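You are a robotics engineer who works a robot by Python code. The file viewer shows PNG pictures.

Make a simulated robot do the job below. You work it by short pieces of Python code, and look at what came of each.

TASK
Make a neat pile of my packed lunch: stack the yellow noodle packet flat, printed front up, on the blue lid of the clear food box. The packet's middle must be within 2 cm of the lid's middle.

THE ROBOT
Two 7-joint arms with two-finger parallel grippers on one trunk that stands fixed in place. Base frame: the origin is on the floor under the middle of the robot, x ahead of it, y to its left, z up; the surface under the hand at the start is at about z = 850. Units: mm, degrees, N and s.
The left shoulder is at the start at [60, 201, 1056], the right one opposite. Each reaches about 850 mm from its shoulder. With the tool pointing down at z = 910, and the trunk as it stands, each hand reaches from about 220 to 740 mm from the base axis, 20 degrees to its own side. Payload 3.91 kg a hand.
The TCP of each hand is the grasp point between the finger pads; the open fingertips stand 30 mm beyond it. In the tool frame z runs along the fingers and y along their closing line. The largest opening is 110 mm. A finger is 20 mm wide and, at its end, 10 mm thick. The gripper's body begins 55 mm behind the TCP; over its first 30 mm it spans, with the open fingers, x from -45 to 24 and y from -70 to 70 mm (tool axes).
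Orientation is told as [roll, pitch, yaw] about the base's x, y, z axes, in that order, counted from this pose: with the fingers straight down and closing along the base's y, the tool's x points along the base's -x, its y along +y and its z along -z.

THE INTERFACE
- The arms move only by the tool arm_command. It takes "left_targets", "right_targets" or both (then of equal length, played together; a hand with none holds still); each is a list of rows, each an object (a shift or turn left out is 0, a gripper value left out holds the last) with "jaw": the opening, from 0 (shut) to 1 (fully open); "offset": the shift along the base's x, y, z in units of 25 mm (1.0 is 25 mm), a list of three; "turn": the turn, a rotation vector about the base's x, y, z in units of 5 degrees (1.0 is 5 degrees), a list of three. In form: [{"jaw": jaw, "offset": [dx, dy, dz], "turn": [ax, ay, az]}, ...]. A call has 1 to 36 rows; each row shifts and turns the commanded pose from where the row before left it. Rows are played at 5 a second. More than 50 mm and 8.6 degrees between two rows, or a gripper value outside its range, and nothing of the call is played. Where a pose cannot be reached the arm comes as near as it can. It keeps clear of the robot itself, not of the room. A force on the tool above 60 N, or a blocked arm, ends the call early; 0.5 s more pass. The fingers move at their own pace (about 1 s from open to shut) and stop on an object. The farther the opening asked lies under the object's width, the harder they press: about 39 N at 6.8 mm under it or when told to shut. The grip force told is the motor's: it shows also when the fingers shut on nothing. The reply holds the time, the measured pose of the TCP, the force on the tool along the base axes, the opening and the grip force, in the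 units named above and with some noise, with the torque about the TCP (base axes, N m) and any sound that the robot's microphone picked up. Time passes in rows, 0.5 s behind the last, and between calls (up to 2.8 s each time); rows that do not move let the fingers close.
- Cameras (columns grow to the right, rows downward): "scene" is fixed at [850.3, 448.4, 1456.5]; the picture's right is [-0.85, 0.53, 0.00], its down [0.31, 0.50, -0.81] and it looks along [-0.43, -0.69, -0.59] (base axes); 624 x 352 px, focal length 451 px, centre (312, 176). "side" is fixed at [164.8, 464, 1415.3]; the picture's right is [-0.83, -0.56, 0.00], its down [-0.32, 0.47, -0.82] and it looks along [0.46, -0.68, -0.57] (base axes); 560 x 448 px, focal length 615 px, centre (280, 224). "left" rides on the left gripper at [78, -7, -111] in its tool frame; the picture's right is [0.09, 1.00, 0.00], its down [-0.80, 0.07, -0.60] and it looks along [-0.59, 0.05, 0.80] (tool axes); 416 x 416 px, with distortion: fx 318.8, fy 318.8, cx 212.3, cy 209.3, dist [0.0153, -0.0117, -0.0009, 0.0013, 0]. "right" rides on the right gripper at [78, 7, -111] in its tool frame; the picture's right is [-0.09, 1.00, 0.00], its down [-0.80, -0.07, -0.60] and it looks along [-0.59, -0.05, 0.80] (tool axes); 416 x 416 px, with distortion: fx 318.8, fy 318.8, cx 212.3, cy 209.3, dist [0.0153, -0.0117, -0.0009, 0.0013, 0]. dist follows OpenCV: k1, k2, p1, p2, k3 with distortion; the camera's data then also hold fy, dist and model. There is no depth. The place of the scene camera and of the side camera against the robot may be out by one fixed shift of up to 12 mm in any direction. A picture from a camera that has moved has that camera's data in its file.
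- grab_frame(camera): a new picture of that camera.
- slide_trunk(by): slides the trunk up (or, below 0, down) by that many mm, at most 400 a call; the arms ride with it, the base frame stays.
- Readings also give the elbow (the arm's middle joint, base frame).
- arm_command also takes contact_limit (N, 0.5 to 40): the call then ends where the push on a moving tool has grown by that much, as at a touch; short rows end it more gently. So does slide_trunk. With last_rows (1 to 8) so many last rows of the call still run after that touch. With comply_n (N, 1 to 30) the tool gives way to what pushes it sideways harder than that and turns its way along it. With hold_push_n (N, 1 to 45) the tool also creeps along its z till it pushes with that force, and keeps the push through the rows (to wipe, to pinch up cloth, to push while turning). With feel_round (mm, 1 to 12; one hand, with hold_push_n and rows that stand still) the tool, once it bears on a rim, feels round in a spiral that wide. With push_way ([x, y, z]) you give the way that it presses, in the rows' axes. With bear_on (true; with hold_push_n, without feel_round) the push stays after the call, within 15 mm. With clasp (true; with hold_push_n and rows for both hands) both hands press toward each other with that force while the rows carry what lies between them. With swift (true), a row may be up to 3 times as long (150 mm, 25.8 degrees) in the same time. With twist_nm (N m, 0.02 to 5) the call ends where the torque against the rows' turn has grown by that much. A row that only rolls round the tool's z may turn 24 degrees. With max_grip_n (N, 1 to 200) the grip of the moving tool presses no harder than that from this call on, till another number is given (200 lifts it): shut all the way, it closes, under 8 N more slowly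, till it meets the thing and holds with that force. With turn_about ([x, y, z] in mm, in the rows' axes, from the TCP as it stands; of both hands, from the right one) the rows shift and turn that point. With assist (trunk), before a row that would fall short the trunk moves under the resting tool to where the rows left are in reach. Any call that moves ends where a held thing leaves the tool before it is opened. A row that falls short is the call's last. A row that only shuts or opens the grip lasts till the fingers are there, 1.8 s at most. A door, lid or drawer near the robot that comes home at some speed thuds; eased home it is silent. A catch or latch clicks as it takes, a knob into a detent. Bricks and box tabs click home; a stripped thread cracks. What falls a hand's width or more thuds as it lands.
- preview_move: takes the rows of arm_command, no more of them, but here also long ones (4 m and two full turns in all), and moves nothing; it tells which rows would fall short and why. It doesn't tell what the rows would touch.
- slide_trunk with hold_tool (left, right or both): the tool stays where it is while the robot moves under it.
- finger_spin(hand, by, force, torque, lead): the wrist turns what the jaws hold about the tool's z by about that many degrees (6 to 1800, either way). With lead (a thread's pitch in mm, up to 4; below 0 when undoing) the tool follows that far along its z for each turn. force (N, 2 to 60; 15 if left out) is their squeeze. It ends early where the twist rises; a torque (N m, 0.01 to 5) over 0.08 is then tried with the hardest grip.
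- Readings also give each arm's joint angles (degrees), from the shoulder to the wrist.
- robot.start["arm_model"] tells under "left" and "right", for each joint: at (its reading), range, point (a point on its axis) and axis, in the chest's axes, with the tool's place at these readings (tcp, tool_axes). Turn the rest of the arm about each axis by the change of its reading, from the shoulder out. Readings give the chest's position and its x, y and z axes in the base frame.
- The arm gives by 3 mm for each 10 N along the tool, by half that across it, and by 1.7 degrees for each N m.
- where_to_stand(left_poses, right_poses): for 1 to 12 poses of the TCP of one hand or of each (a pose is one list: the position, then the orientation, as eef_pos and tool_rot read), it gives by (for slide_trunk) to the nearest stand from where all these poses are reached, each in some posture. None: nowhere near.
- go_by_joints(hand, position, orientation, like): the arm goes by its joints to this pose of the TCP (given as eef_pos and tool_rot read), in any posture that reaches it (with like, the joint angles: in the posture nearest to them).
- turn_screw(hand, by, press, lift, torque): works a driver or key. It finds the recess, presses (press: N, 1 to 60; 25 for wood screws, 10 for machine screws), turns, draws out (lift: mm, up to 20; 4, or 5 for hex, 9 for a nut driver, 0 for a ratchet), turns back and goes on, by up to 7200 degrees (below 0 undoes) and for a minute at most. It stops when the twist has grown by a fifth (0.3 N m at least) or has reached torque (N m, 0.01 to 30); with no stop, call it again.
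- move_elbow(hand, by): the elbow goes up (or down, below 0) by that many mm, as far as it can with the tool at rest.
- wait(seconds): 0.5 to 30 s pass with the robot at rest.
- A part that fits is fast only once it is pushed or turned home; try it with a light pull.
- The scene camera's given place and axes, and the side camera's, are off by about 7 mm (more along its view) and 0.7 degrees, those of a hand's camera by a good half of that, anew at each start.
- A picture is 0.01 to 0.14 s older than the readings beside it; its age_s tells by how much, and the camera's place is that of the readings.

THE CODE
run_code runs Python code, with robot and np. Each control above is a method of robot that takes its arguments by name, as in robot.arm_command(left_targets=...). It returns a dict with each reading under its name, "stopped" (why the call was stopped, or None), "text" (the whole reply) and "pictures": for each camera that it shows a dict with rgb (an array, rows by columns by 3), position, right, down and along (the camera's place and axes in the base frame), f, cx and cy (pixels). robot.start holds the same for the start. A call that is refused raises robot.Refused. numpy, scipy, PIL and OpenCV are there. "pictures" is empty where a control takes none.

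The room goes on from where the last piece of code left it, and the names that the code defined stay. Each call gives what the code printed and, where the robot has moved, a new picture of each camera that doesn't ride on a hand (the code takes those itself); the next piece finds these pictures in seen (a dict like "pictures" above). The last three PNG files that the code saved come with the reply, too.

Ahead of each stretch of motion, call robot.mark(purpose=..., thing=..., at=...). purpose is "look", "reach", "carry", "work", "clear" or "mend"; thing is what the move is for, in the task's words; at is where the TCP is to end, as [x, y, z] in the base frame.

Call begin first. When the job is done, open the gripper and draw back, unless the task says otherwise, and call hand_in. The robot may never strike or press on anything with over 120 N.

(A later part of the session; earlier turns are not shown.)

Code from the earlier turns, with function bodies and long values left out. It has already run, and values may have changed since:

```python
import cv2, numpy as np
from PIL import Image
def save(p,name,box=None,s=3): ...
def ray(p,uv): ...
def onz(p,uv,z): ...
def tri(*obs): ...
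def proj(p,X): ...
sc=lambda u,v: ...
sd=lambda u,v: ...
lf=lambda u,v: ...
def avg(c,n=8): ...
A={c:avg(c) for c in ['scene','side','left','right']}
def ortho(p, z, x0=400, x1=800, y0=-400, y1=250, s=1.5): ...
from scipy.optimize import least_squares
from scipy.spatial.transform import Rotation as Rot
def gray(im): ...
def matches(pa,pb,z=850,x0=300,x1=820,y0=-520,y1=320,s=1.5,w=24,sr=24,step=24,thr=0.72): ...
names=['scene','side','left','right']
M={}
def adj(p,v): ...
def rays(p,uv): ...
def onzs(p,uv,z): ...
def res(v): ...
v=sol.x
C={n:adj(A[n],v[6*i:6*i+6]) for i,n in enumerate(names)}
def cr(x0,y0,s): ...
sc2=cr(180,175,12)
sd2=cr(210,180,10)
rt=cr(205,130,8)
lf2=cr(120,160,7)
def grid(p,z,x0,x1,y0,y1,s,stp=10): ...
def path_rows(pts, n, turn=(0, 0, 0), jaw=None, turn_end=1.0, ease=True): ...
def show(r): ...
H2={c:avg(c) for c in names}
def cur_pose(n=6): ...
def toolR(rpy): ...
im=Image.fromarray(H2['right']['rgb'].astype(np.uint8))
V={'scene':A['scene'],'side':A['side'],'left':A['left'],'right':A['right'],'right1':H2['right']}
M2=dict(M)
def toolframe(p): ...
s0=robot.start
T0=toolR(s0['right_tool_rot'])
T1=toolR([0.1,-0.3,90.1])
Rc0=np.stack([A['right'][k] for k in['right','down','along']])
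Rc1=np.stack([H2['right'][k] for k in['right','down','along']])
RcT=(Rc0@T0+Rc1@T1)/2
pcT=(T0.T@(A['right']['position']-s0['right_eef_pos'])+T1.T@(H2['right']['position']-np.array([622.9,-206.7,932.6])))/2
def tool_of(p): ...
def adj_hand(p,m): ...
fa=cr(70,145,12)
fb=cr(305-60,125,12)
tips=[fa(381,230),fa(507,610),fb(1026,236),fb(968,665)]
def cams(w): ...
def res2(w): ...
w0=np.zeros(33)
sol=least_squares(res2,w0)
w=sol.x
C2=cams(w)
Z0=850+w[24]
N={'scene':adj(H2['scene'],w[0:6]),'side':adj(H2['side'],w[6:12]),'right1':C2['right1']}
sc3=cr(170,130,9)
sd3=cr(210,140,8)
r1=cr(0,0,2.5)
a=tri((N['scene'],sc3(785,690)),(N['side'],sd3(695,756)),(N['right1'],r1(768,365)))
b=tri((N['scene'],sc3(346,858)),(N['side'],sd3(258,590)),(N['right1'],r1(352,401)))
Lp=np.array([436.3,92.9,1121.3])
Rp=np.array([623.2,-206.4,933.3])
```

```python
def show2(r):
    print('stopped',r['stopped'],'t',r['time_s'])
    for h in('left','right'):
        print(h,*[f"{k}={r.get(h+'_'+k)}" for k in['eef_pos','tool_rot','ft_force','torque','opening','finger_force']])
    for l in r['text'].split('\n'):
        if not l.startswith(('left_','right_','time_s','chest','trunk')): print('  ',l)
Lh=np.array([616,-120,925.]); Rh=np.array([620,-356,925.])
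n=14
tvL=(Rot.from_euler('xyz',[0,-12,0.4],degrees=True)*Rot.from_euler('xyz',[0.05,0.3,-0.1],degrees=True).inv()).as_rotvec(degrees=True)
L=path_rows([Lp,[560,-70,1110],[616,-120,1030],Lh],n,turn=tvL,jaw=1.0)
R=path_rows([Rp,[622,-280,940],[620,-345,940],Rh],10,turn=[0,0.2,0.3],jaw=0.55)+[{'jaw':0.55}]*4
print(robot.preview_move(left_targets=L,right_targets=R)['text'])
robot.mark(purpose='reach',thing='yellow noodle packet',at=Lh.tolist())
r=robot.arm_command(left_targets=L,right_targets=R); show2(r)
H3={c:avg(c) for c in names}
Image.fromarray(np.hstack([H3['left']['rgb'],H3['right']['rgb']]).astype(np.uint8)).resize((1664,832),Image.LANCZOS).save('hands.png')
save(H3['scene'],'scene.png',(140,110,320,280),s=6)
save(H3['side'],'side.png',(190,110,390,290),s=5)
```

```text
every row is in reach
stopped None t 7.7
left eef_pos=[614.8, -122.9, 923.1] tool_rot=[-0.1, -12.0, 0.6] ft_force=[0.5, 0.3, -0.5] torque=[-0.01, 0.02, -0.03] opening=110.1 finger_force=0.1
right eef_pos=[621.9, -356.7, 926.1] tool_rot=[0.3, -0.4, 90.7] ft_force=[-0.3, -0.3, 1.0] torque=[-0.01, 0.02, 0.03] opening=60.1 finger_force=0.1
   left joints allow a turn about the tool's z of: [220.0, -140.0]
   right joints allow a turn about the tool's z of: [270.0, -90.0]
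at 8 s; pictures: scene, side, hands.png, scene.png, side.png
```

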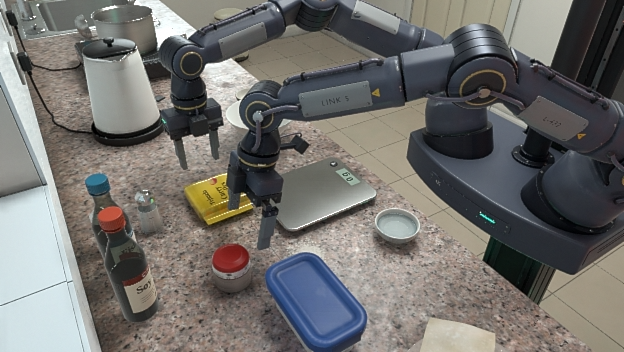

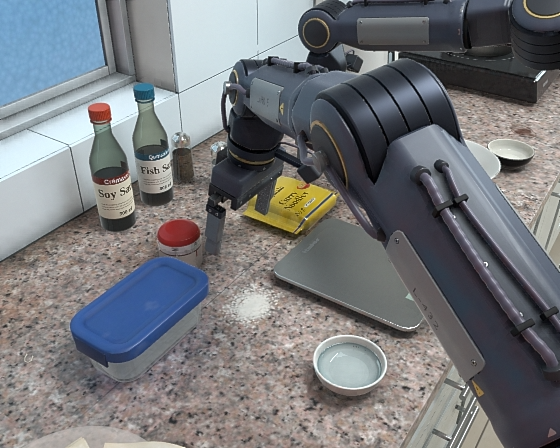

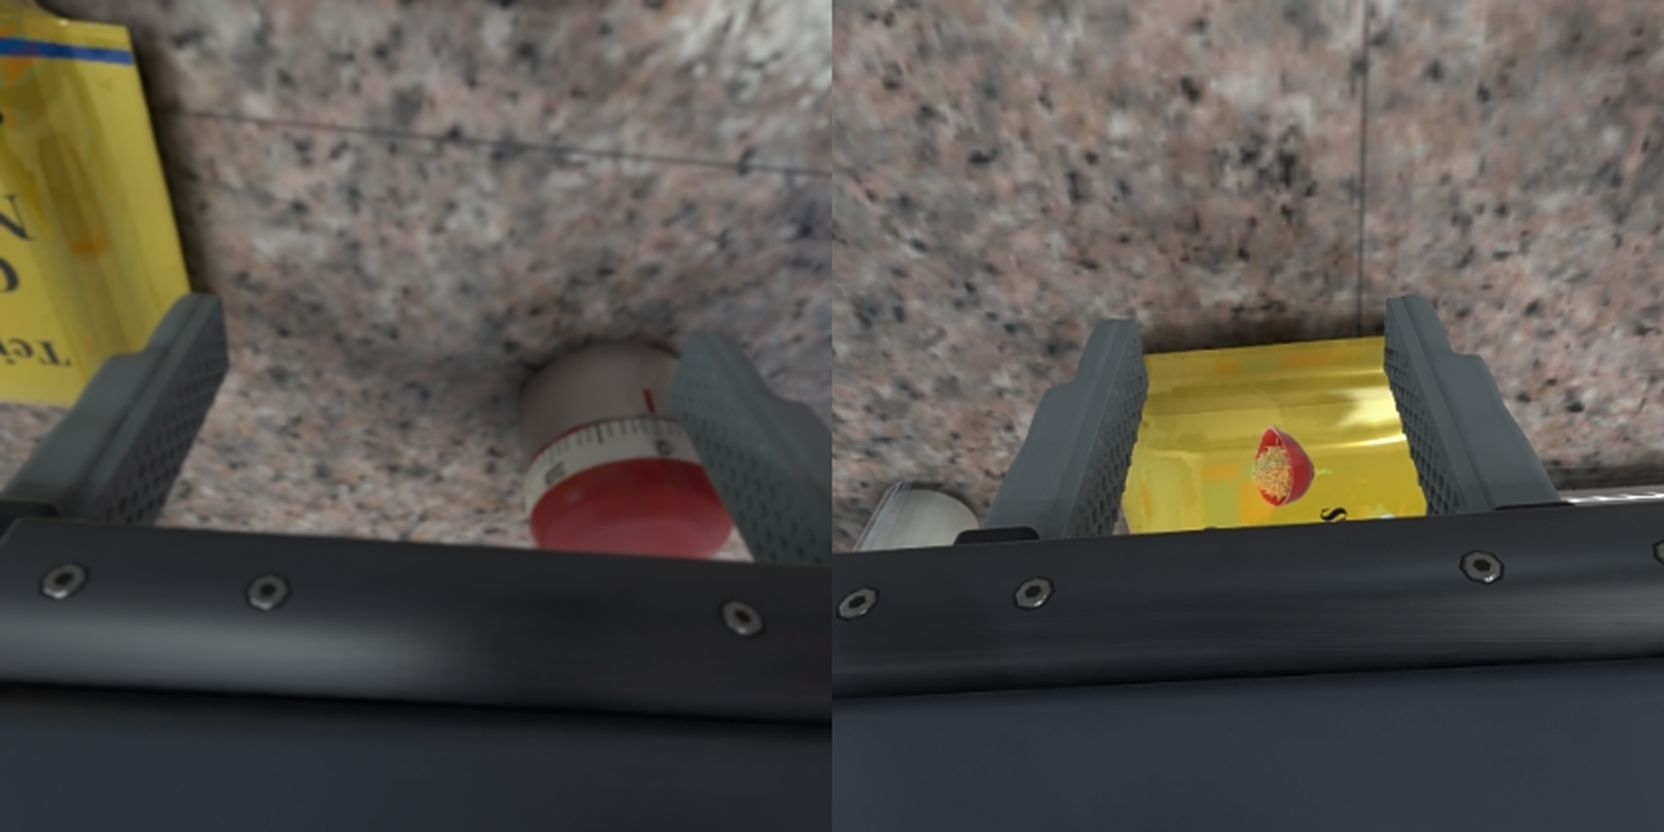

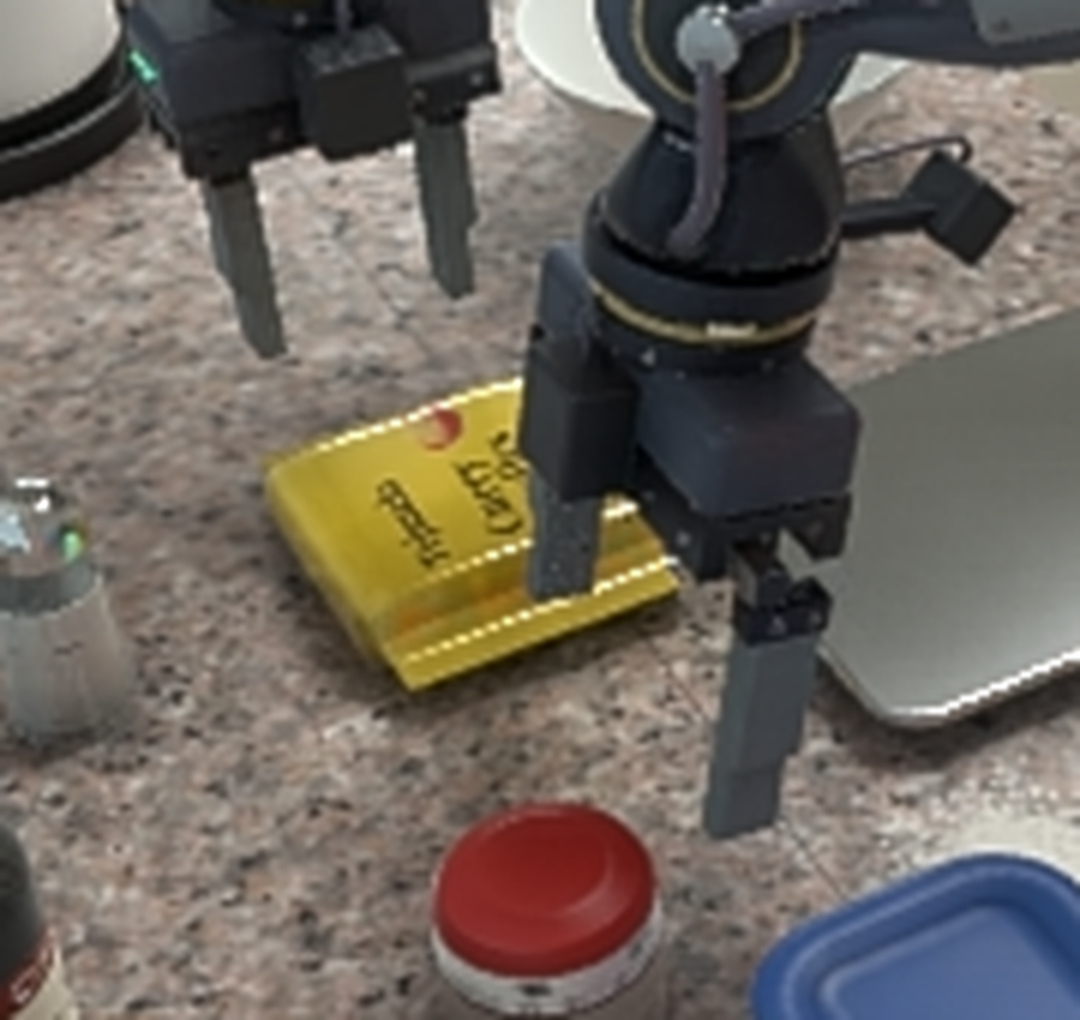

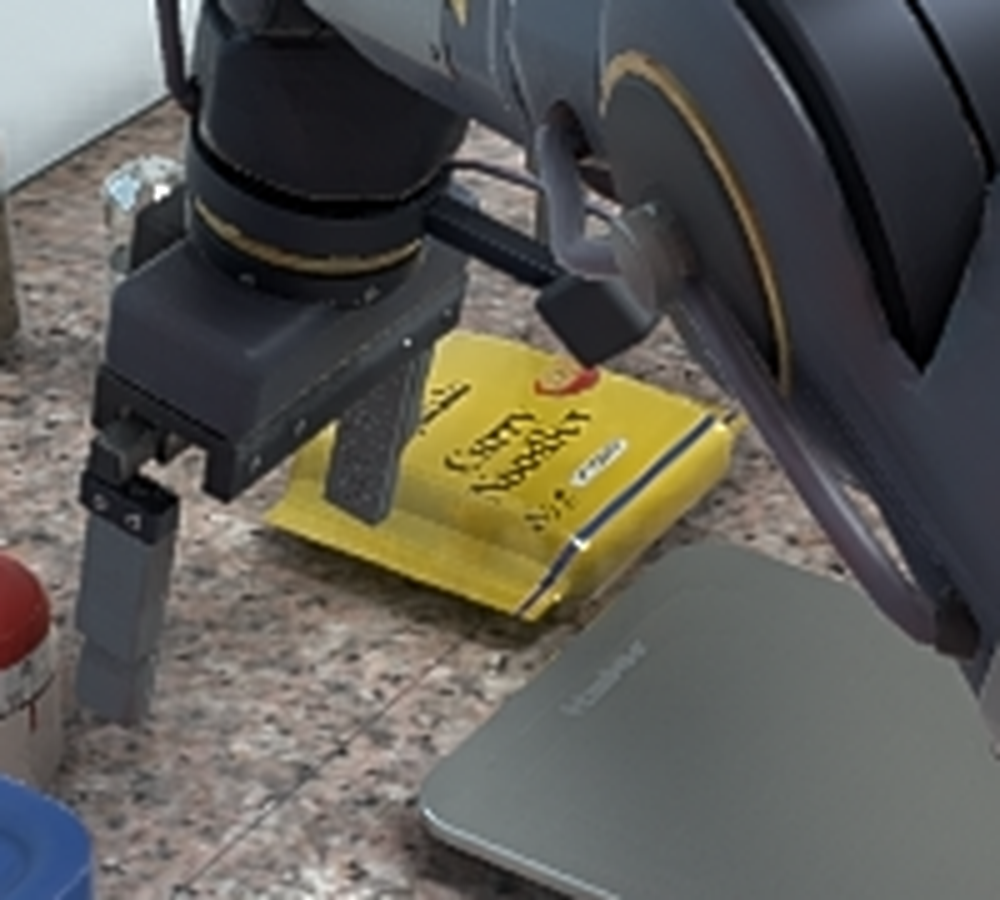

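```python
N3={'scene':adj(H3['scene'],w[0:6]),'side':adj(H3['side'],w[6:12]),'right':adj_hand(H3['right'],w[18:24])}
sc4=cr(140,110,6); sd4=cr(190,110,5)
print('left inner tip, inner face far',tri((N3['scene'],sc4(535,602)),(N3['side'],sd4(326,500))))
print('left inner tip, inner face near',tri((N3['scene'],sc4(590,590)),(N3['side'],sd4(376,525))))
TL=toolR(r['left_tool_rot']); print('model',np.array(r['left_eef_pos'])+np.array([[-10,-55,30],[10,-55,30]])@TL.T)
def fit_cam(p,refs,x0,x1,y0,y1):
    ms=[]
    for q in refs:
        m=matches(q,p,Z0,x0=x0,x1=x1,y0=y0,y1=y1,step=12,thr=0.7,w=20,sr=15)
        if len(m)<4: continue
        d=np.array([k[3]-k[2] for k in m]); md=np.median(d,0); ms+=[k for k,e in zip(m,d) if np.linalg.norm(e-md)<3]
    X=np.array([k[2] for k in ms]); uv=[k[1] for k in ms]
    f=lambda x:np.r_[((onzs(adj(p,x),uv,Z0)-X)[:,:2]/0.3).ravel(),x[:3]/3,x[3:]/0.4]
    s=least_squares(f,np.zeros(6),loss='soft_l1'); print(len(ms),s.x.round(2),np.median(np.abs(f(s.x)))*0.3); return adj(p,s.x)
Lc=fit_cam(H3['left'],[C2['scene'],C2['side']],480,800,-230,20)
Rc=fit_cam(N3['right'],[N['scene'],C2['scene'],C2['right']],480,780,-480,-250)
def tips_from(p,uv1,uv2,sep):
    o,d1=ray(p,uv1);_,d2=ray(p,uv2)
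    # both at one height, sep apart
    a=d1/-d1[2]; b=d2/-d2[2]; h=sep/np.linalg.norm(a-b); return (o+a*h).round(1),(o+b*h).round(1)
print('left near corners',tips_from(Lc,lf(221,296),lf(692,331),110))
print('right near corners',tips_from(Rc,lf(1137-832,318),lf(1387-832,298),60.1))
print('fin edge L',onz(Lc,lf(130,25),862),onz(Lc,lf(190,290),862))
print('fin edge R',onz(Rc,lf(1145-832,353),862),onz(Rc,lf(1384-832,337),862))
print('timer',onz(Lc,lf(625,340),848))
```

```text
left inner tip, inner face far (array([ 632.5, -177.8,  892.8]), [0.4, 0.4])
left inner tip, inner face near (array([ 614. , -177.8,  890.1]), [0.0, 0.0])
model [[ 631.37447748 -177.78172093  895.92862896]
 [ 611.81259811 -177.98657994  891.77039515]]
175 [ 3.39 -5.78 -6.36 -0.1   0.31 -0.4 ] 0.09335644481436134
643 [ 1.97  0.44  0.14  0.06 -0.02  0.13] 0.07160407799719337
left near corners (array([ 611.8, -175.3,  892.9]), array([610.5, -65.3, 892.9]))
right near corners (array([ 651.9, -365.8,  897.2]), array([ 591.8, -366.3,  897.2]))
fin edge L [ 567.80518171 -194.61883566  862.        ] [ 635.35294129 -194.63225871  862.        ]
fin edge R [ 660.15072196 -335.42733648  862.        ] [ 585.26368673 -335.23629158  862.        ]
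timer [651.91806501 -59.09575176 848.        ]
at 8 s; pictures: none, as the robot has not moved
```

```python
L=path_rows([[0,0,0],[0.5,0,-25],[1,-4,-39.5]],6)
R=path_rows([[0,0,0],[-1,2,-28],[-1.5,8,-44.5]],6,turn=[-0.2,0.3,-0.2])
robot.mark(purpose='reach',thing='yellow noodle packet',at=[615.8,-127,883.6])
r=robot.arm_command(left_targets=L,right_targets=R,contact_limit=5); show2(r)
def look(name='a'):
    Hh={c:avg(c,4) for c in names}
    Image.fromarray(np.hstack([Hh['left']['rgb'],Hh['right']['rgb']]).astype(np.uint8)).resize((1664,832),Image.LANCZOS).save('hands.png')
    return Hh
H4=look()
save(H4['scene'],'scene.png',(140,110,320,280),s=6)
save(H4['side'],'side.png',(190,110,390,290),s=5)
```

```text
stopped None t 10.0
left eef_pos=[616.6, -124.7, 885.4] tool_rot=[-0.1, -12.0, 0.6] ft_force=[1.1, -0.3, 0.2] torque=[0.02, 0.0, -0.01] opening=110.1 finger_force=0.1
right eef_pos=[618.2, -349.3, 881.7] tool_rot=[0.6, -0.1, 90.3] ft_force=[0.5, -0.3, 0.2] torque=[-0.03, 0.03, 0.01] opening=60.1 finger_force=0.1
   left joints allow a turn about the tool's z of: [220.0, -140.0]
   right joints allow a turn about the tool's z of: [270.0, -90.0]
at 10 s; pictures: scene, side, hands.png, scene.png, side.png
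```

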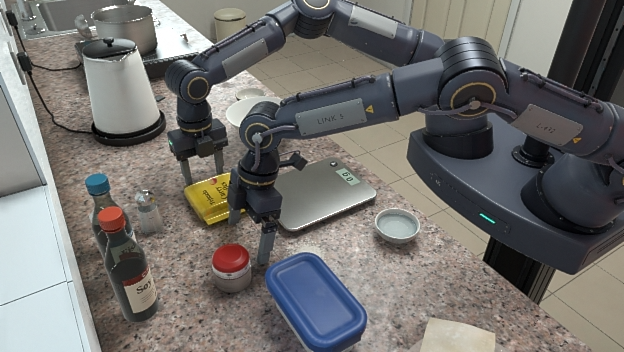

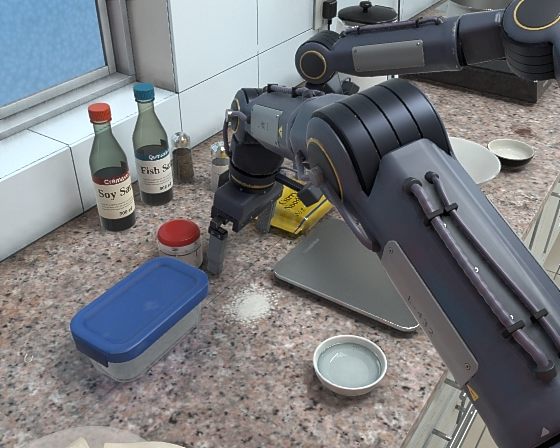

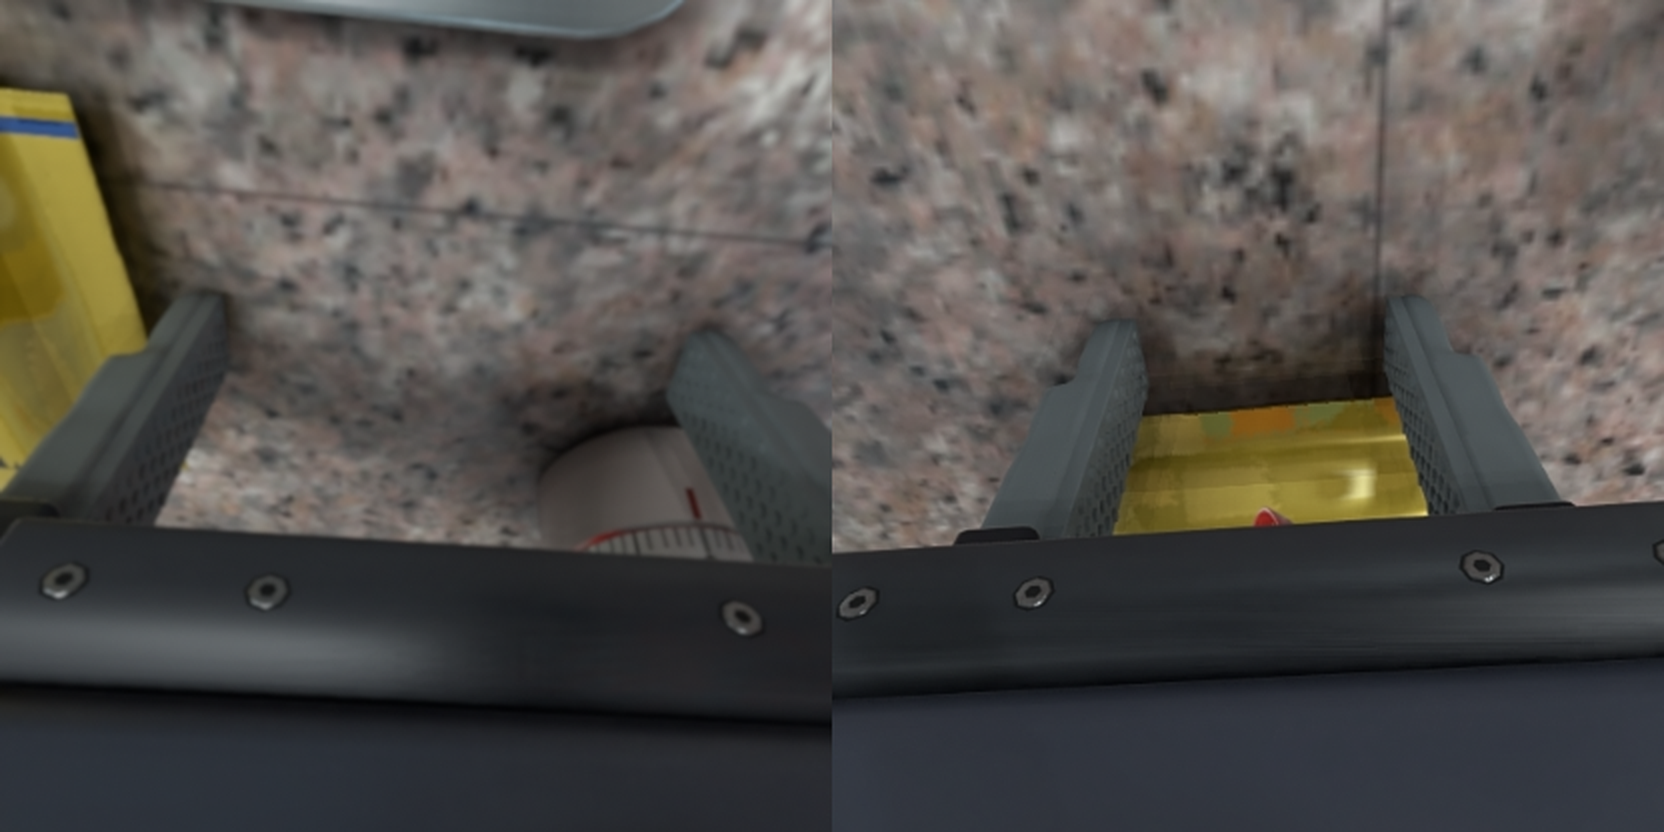

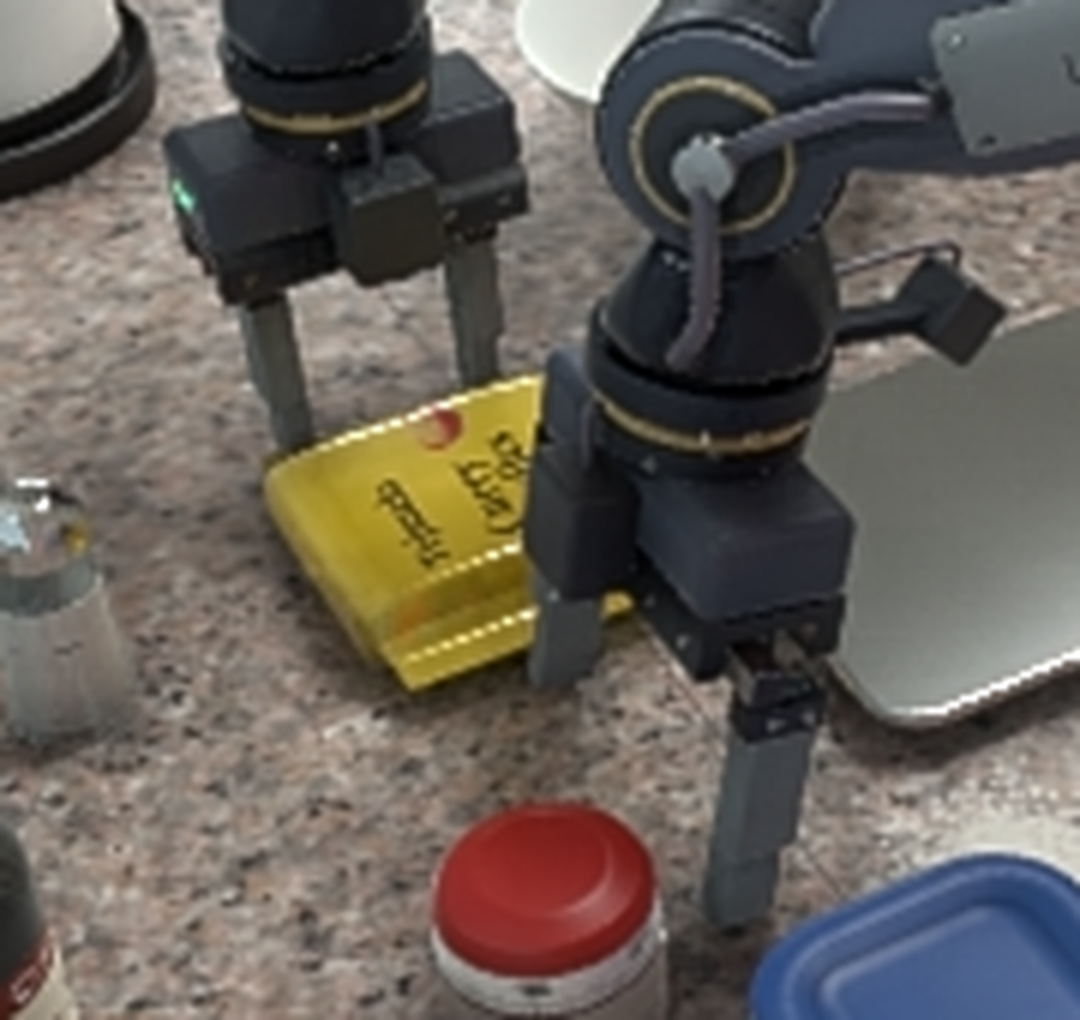

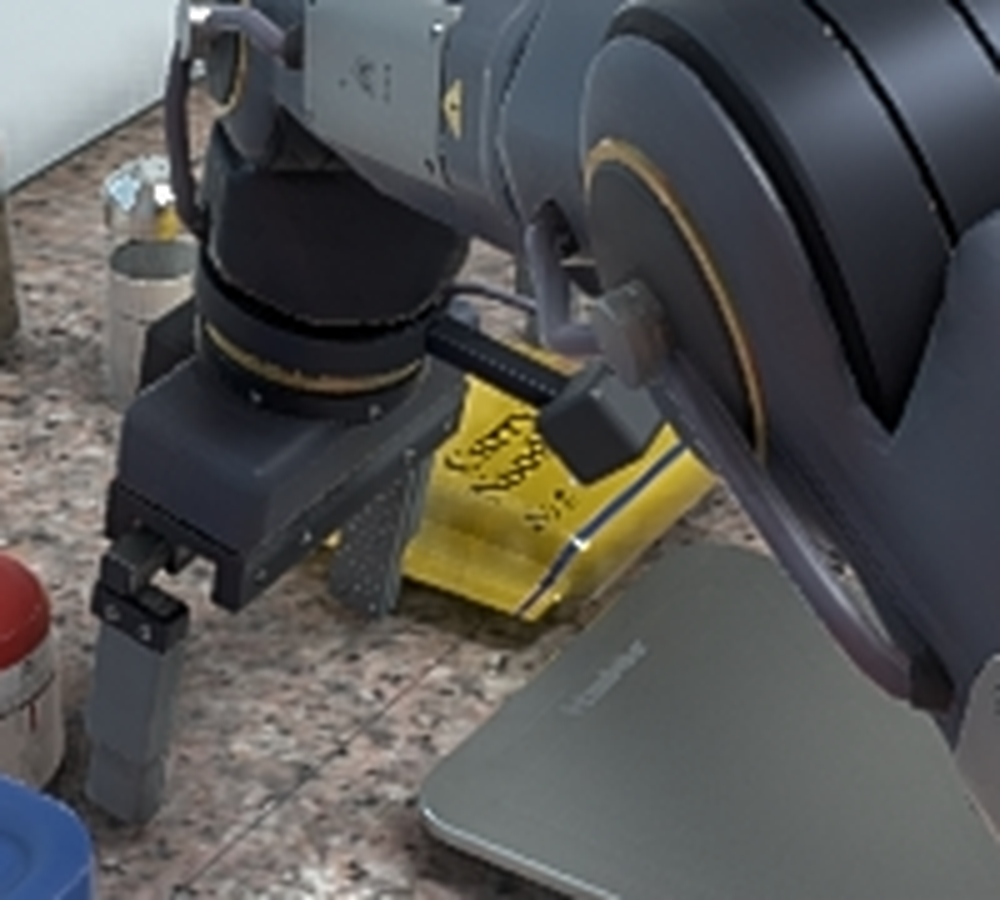

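```python
robot.mark(purpose='reach',thing='yellow noodle packet',at=[616,-130,884])
L=[{'offset':[0,0,-0.03]},{'offset':[0,0,-0.03]}]+[{'offset':[0,0,0]}]*4
R=[{'offset':[0,0,0]}]*6
r=robot.arm_command(left_targets=L,right_targets=R,hold_push_n=6,clasp=True); show2(r)
H5=look()
save(H5['scene'],'scene.png',(140,110,320,280),s=6)
save(H5['side'],'side.png',(190,110,390,290),s=5)
```

```text
stopped None t 11.5
left eef_pos=[617.8, -129.5, 884.7] tool_rot=[0.2, -12.2, 0.7] ft_force=[-0.2, 4.9, 0.7] torque=[0.1, 0.03, -0.03] opening=109.3 finger_force=0.1
right eef_pos=[618.1, -341.2, 882.6] tool_rot=[0.6, 0.2, 89.9] ft_force=[0.3, -4.4, 0.1] torque=[-0.1, 0.0, -0.12] opening=60.3 finger_force=0.4
   left joints allow a turn about the tool's z of: [220.0, -140.0]
   right joints allow a turn about the tool's z of: [290.0, -90.0]
at 11 s; pictures: scene, side, hands.png, scene.png, side.png
```

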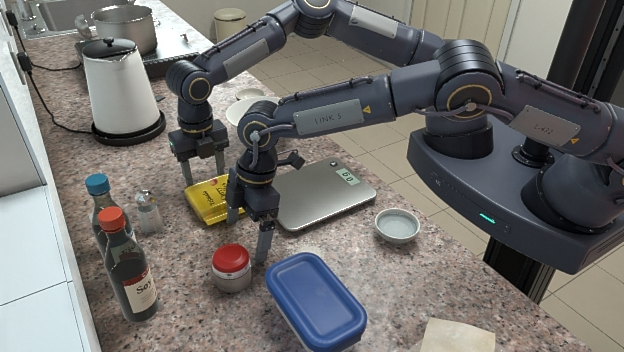

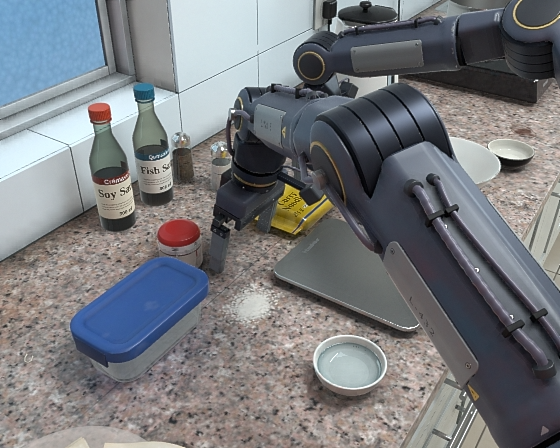

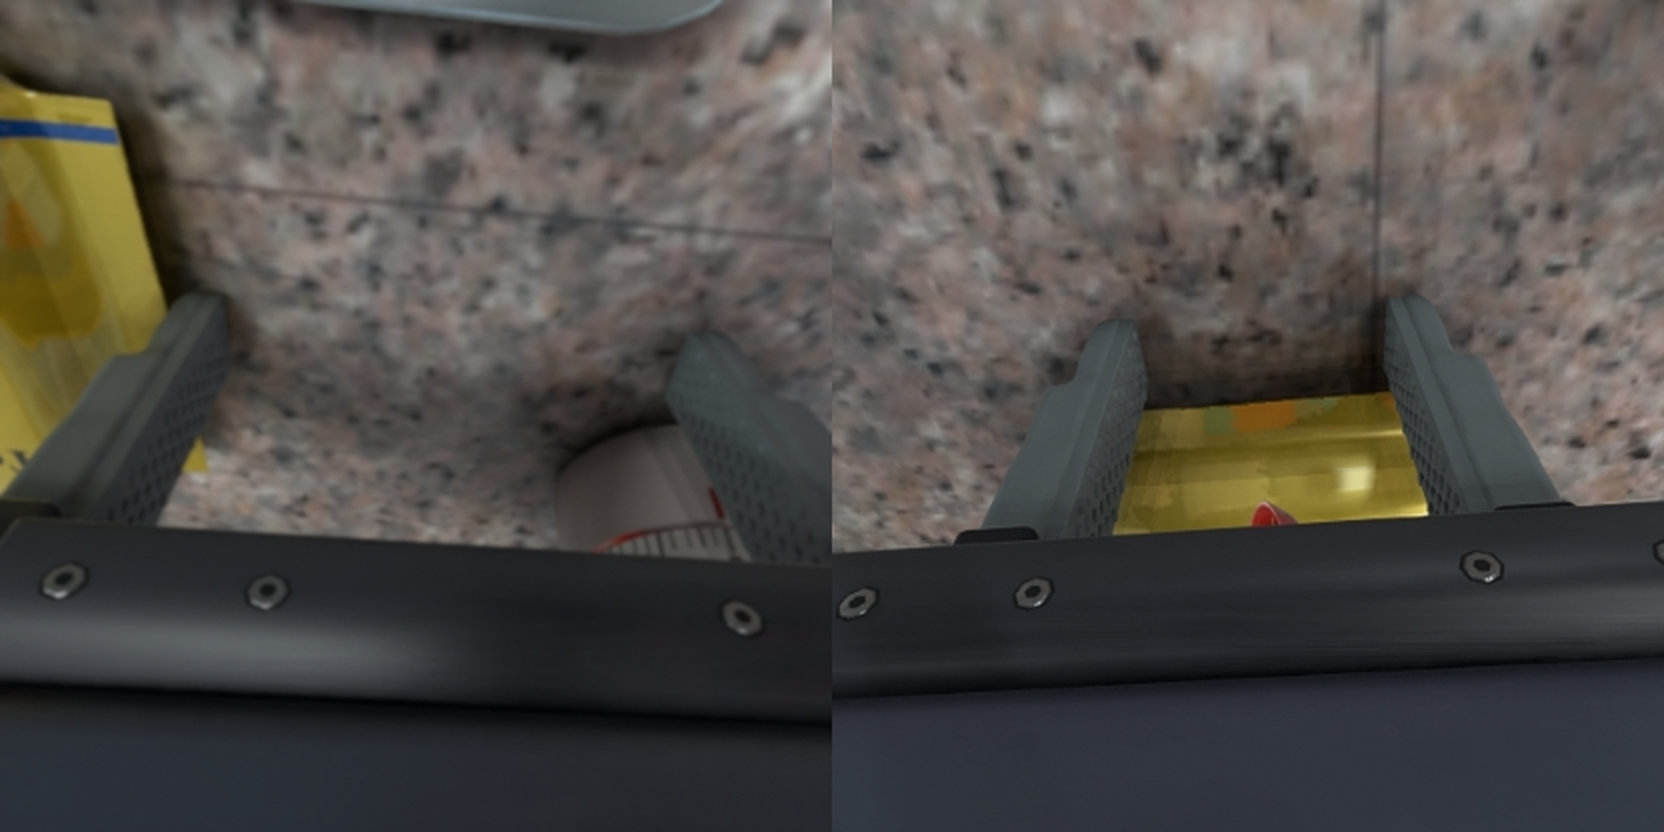

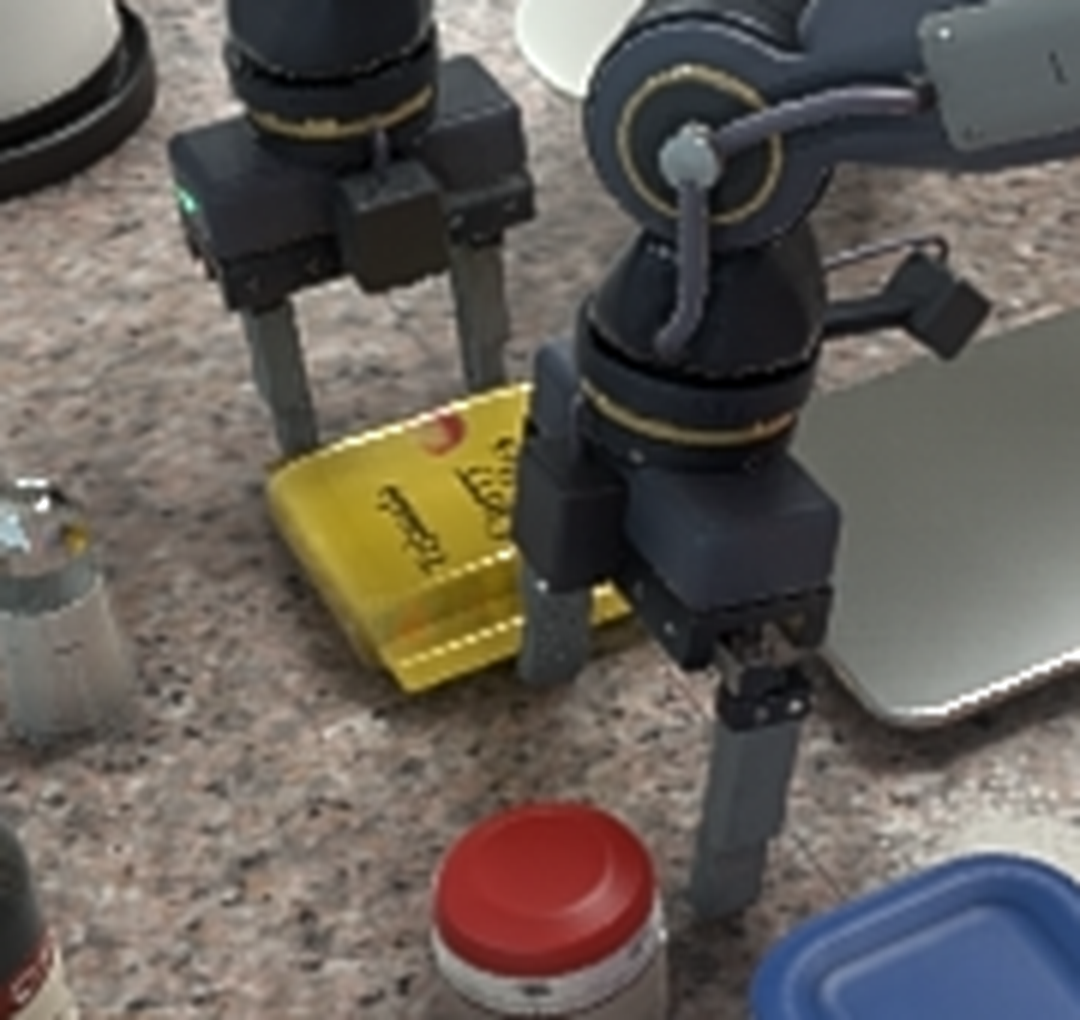

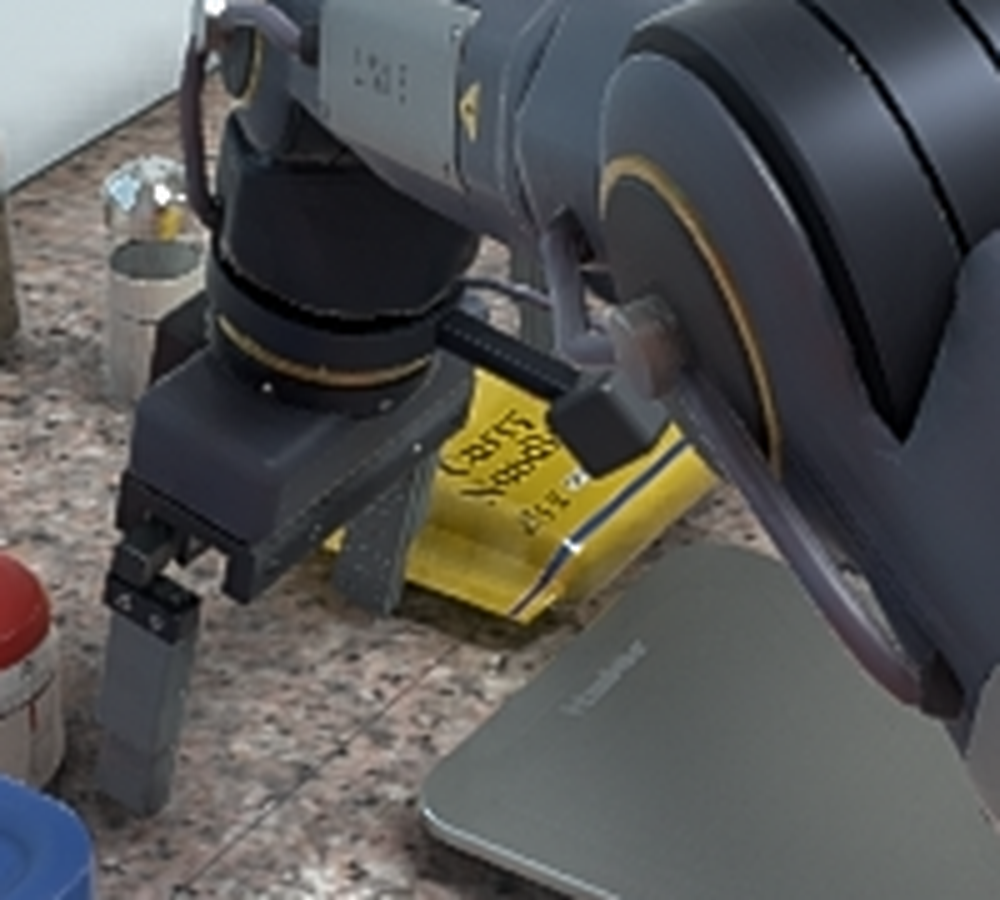

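```python
Lg=np.array(r['left_eef_pos']); Rg=np.array(r['right_eef_pos'])
rows=path_rows([[0,0,0],[0,0,60],[0,8,88]],10)
robot.mark(purpose='carry',thing='yellow noodle packet',at=(Lg+[0,8,88]).tolist())
r=robot.arm_command(left_targets=rows,right_targets=rows,hold_push_n=8,clasp=True); show2(r)
H6=look()
save(H6['scene'],'scene.png',(130,80,310,250),s=6)
save(H6['side'],'side.png',(190,70,390,250),s=5)
```

```text
stopped None t 13.9
left eef_pos=[617.8, -122.8, 972.0] tool_rot=[0.5, -12.1, 0.7] ft_force=[0.5, 7.1, -0.4] torque=[0.2, 0.0, 0.06] opening=108.8 finger_force=0.1
right eef_pos=[617.3, -333.7, 970.6] tool_rot=[0.6, 0.5, 89.8] ft_force=[-0.5, -7.0, -0.1] torque=[-0.15, 0.0, -0.06] opening=60.3 finger_force=0.3
   left joints allow a turn about the tool's z of: [220.0, -140.0]
   right joints allow a turn about the tool's z of: [270.0, -90.0]
at 14 s; pictures: scene, side, hands.png, scene.png, side.png
```

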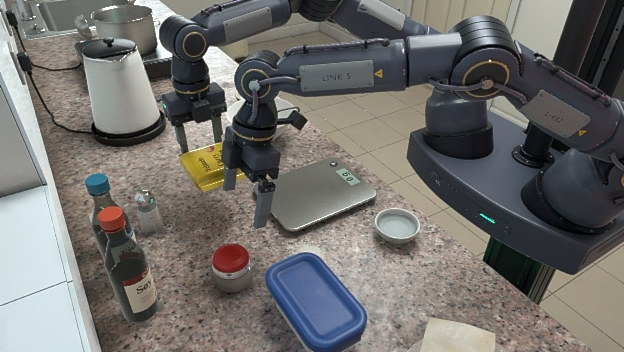

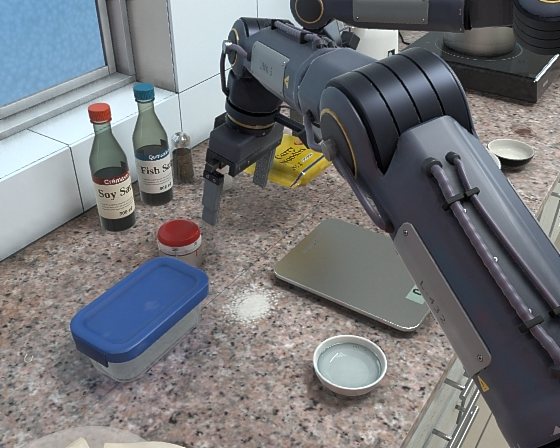

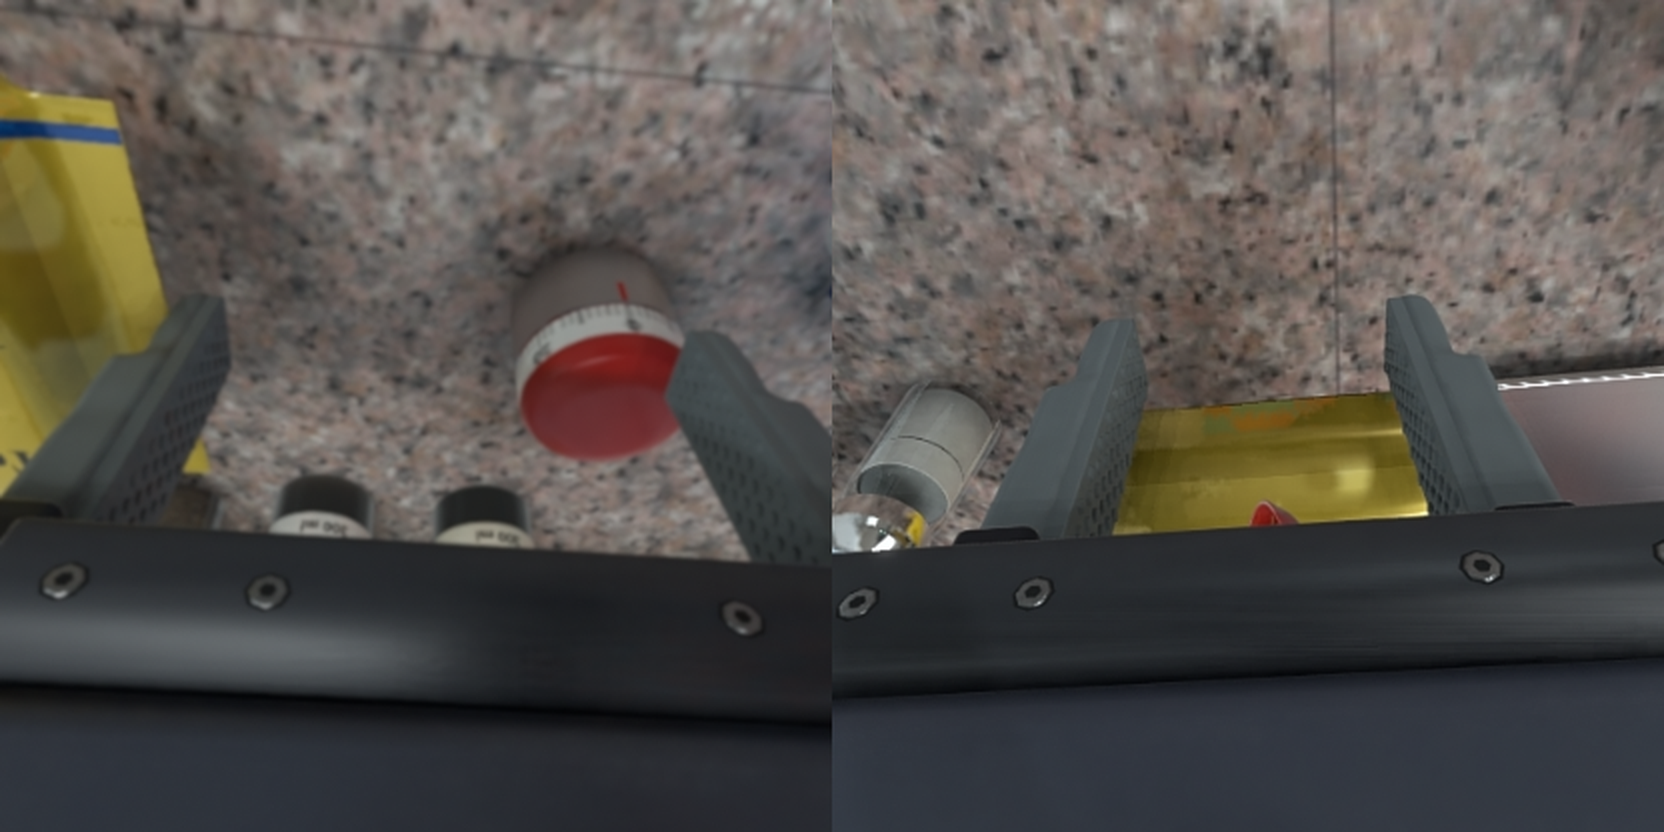

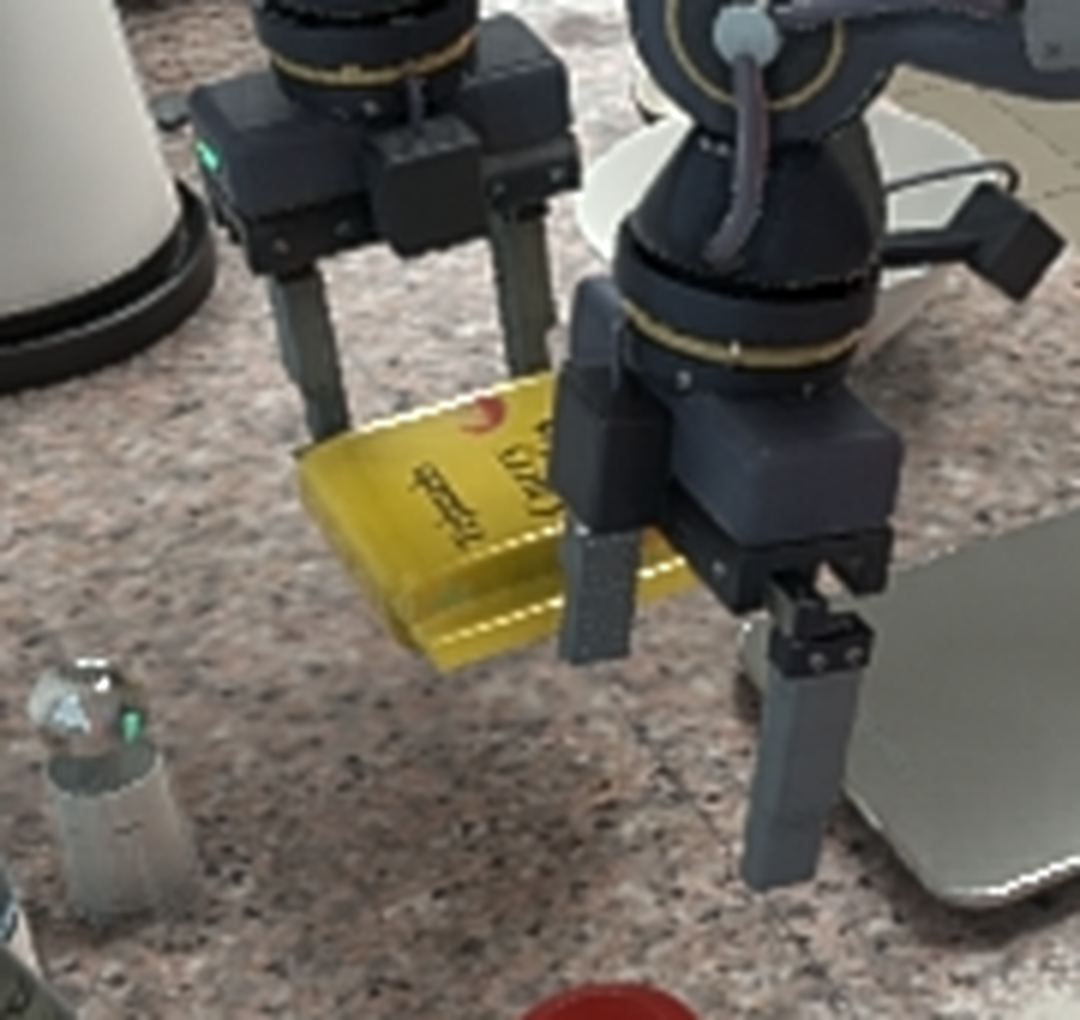

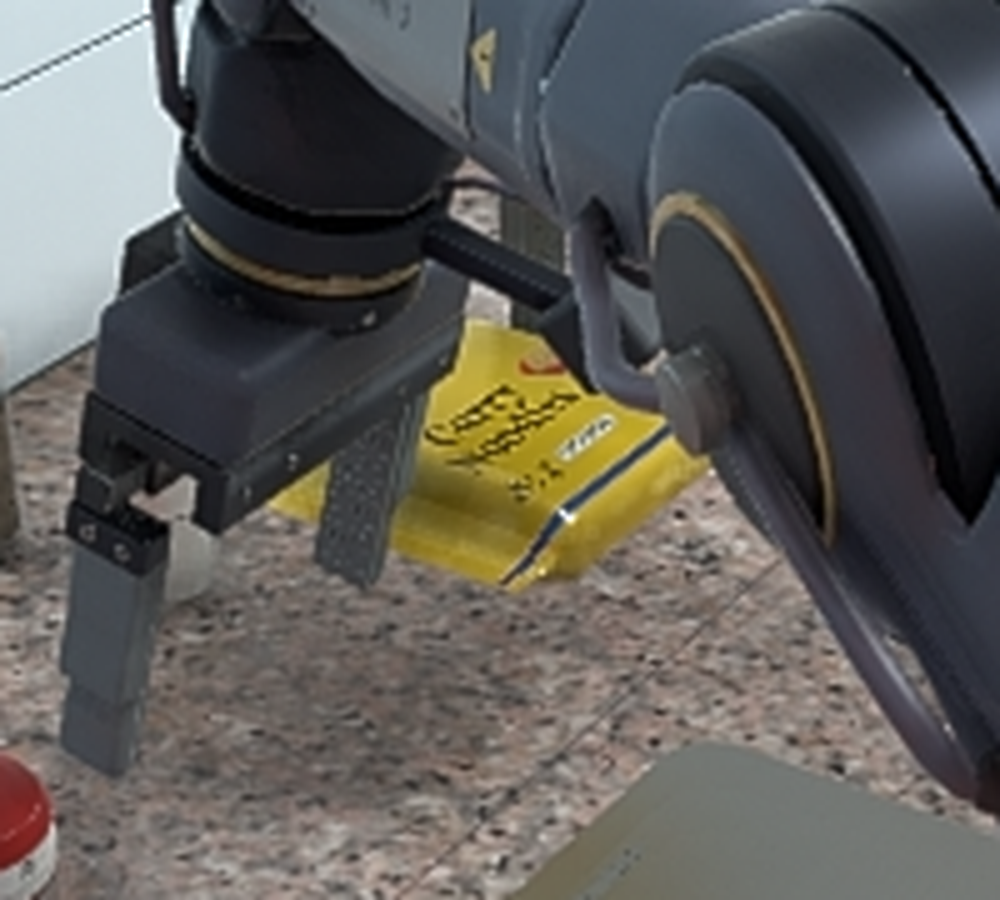

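```python
d=np.array([-10.5,340.7,-11.5])
rows=path_rows([[0,0,0],[-3,110,14],[-10.5,320,16],d],24)
print(robot.preview_move(left_targets=rows,right_targets=rows)['text'])
robot.mark(purpose='carry',thing='yellow noodle packet',at=(np.array(r['left_eef_pos'])+d).tolist())
r=robot.arm_command(left_targets=rows,right_targets=rows,hold_push_n=8,clasp=True); show2(r)
H7=look()
save(H7['scene'],'scene.png',(220,182,420,352),s=5)
save(H7['side'],'side.png',(30,200,250,400),s=5)
```

```text
every row is in reach
stopped None t 19.2
left eef_pos=[607.8, 170.8, 959.2] tool_rot=[-0.7, -12.2, 1.1] ft_force=[1.2, 4.7, 0.6] torque=[-0.35, 0.07, 0.03] opening=109.2 finger_force=0.1
right eef_pos=[608.4, 57.5, 959.7] tool_rot=[0.5, -0.1, 90.2] ft_force=[-0.5, -4.6, -0.8] torque=[0.27, -0.09, 0.09] opening=59.8 finger_force=0.0
   left joints allow a turn about the tool's z of: [210.0, -70.0]
   right joints allow a turn about the tool's z of: [130.0, -120.0]
at 19 s; pictures: scene, side, hands.png, scene.png, side.png
```

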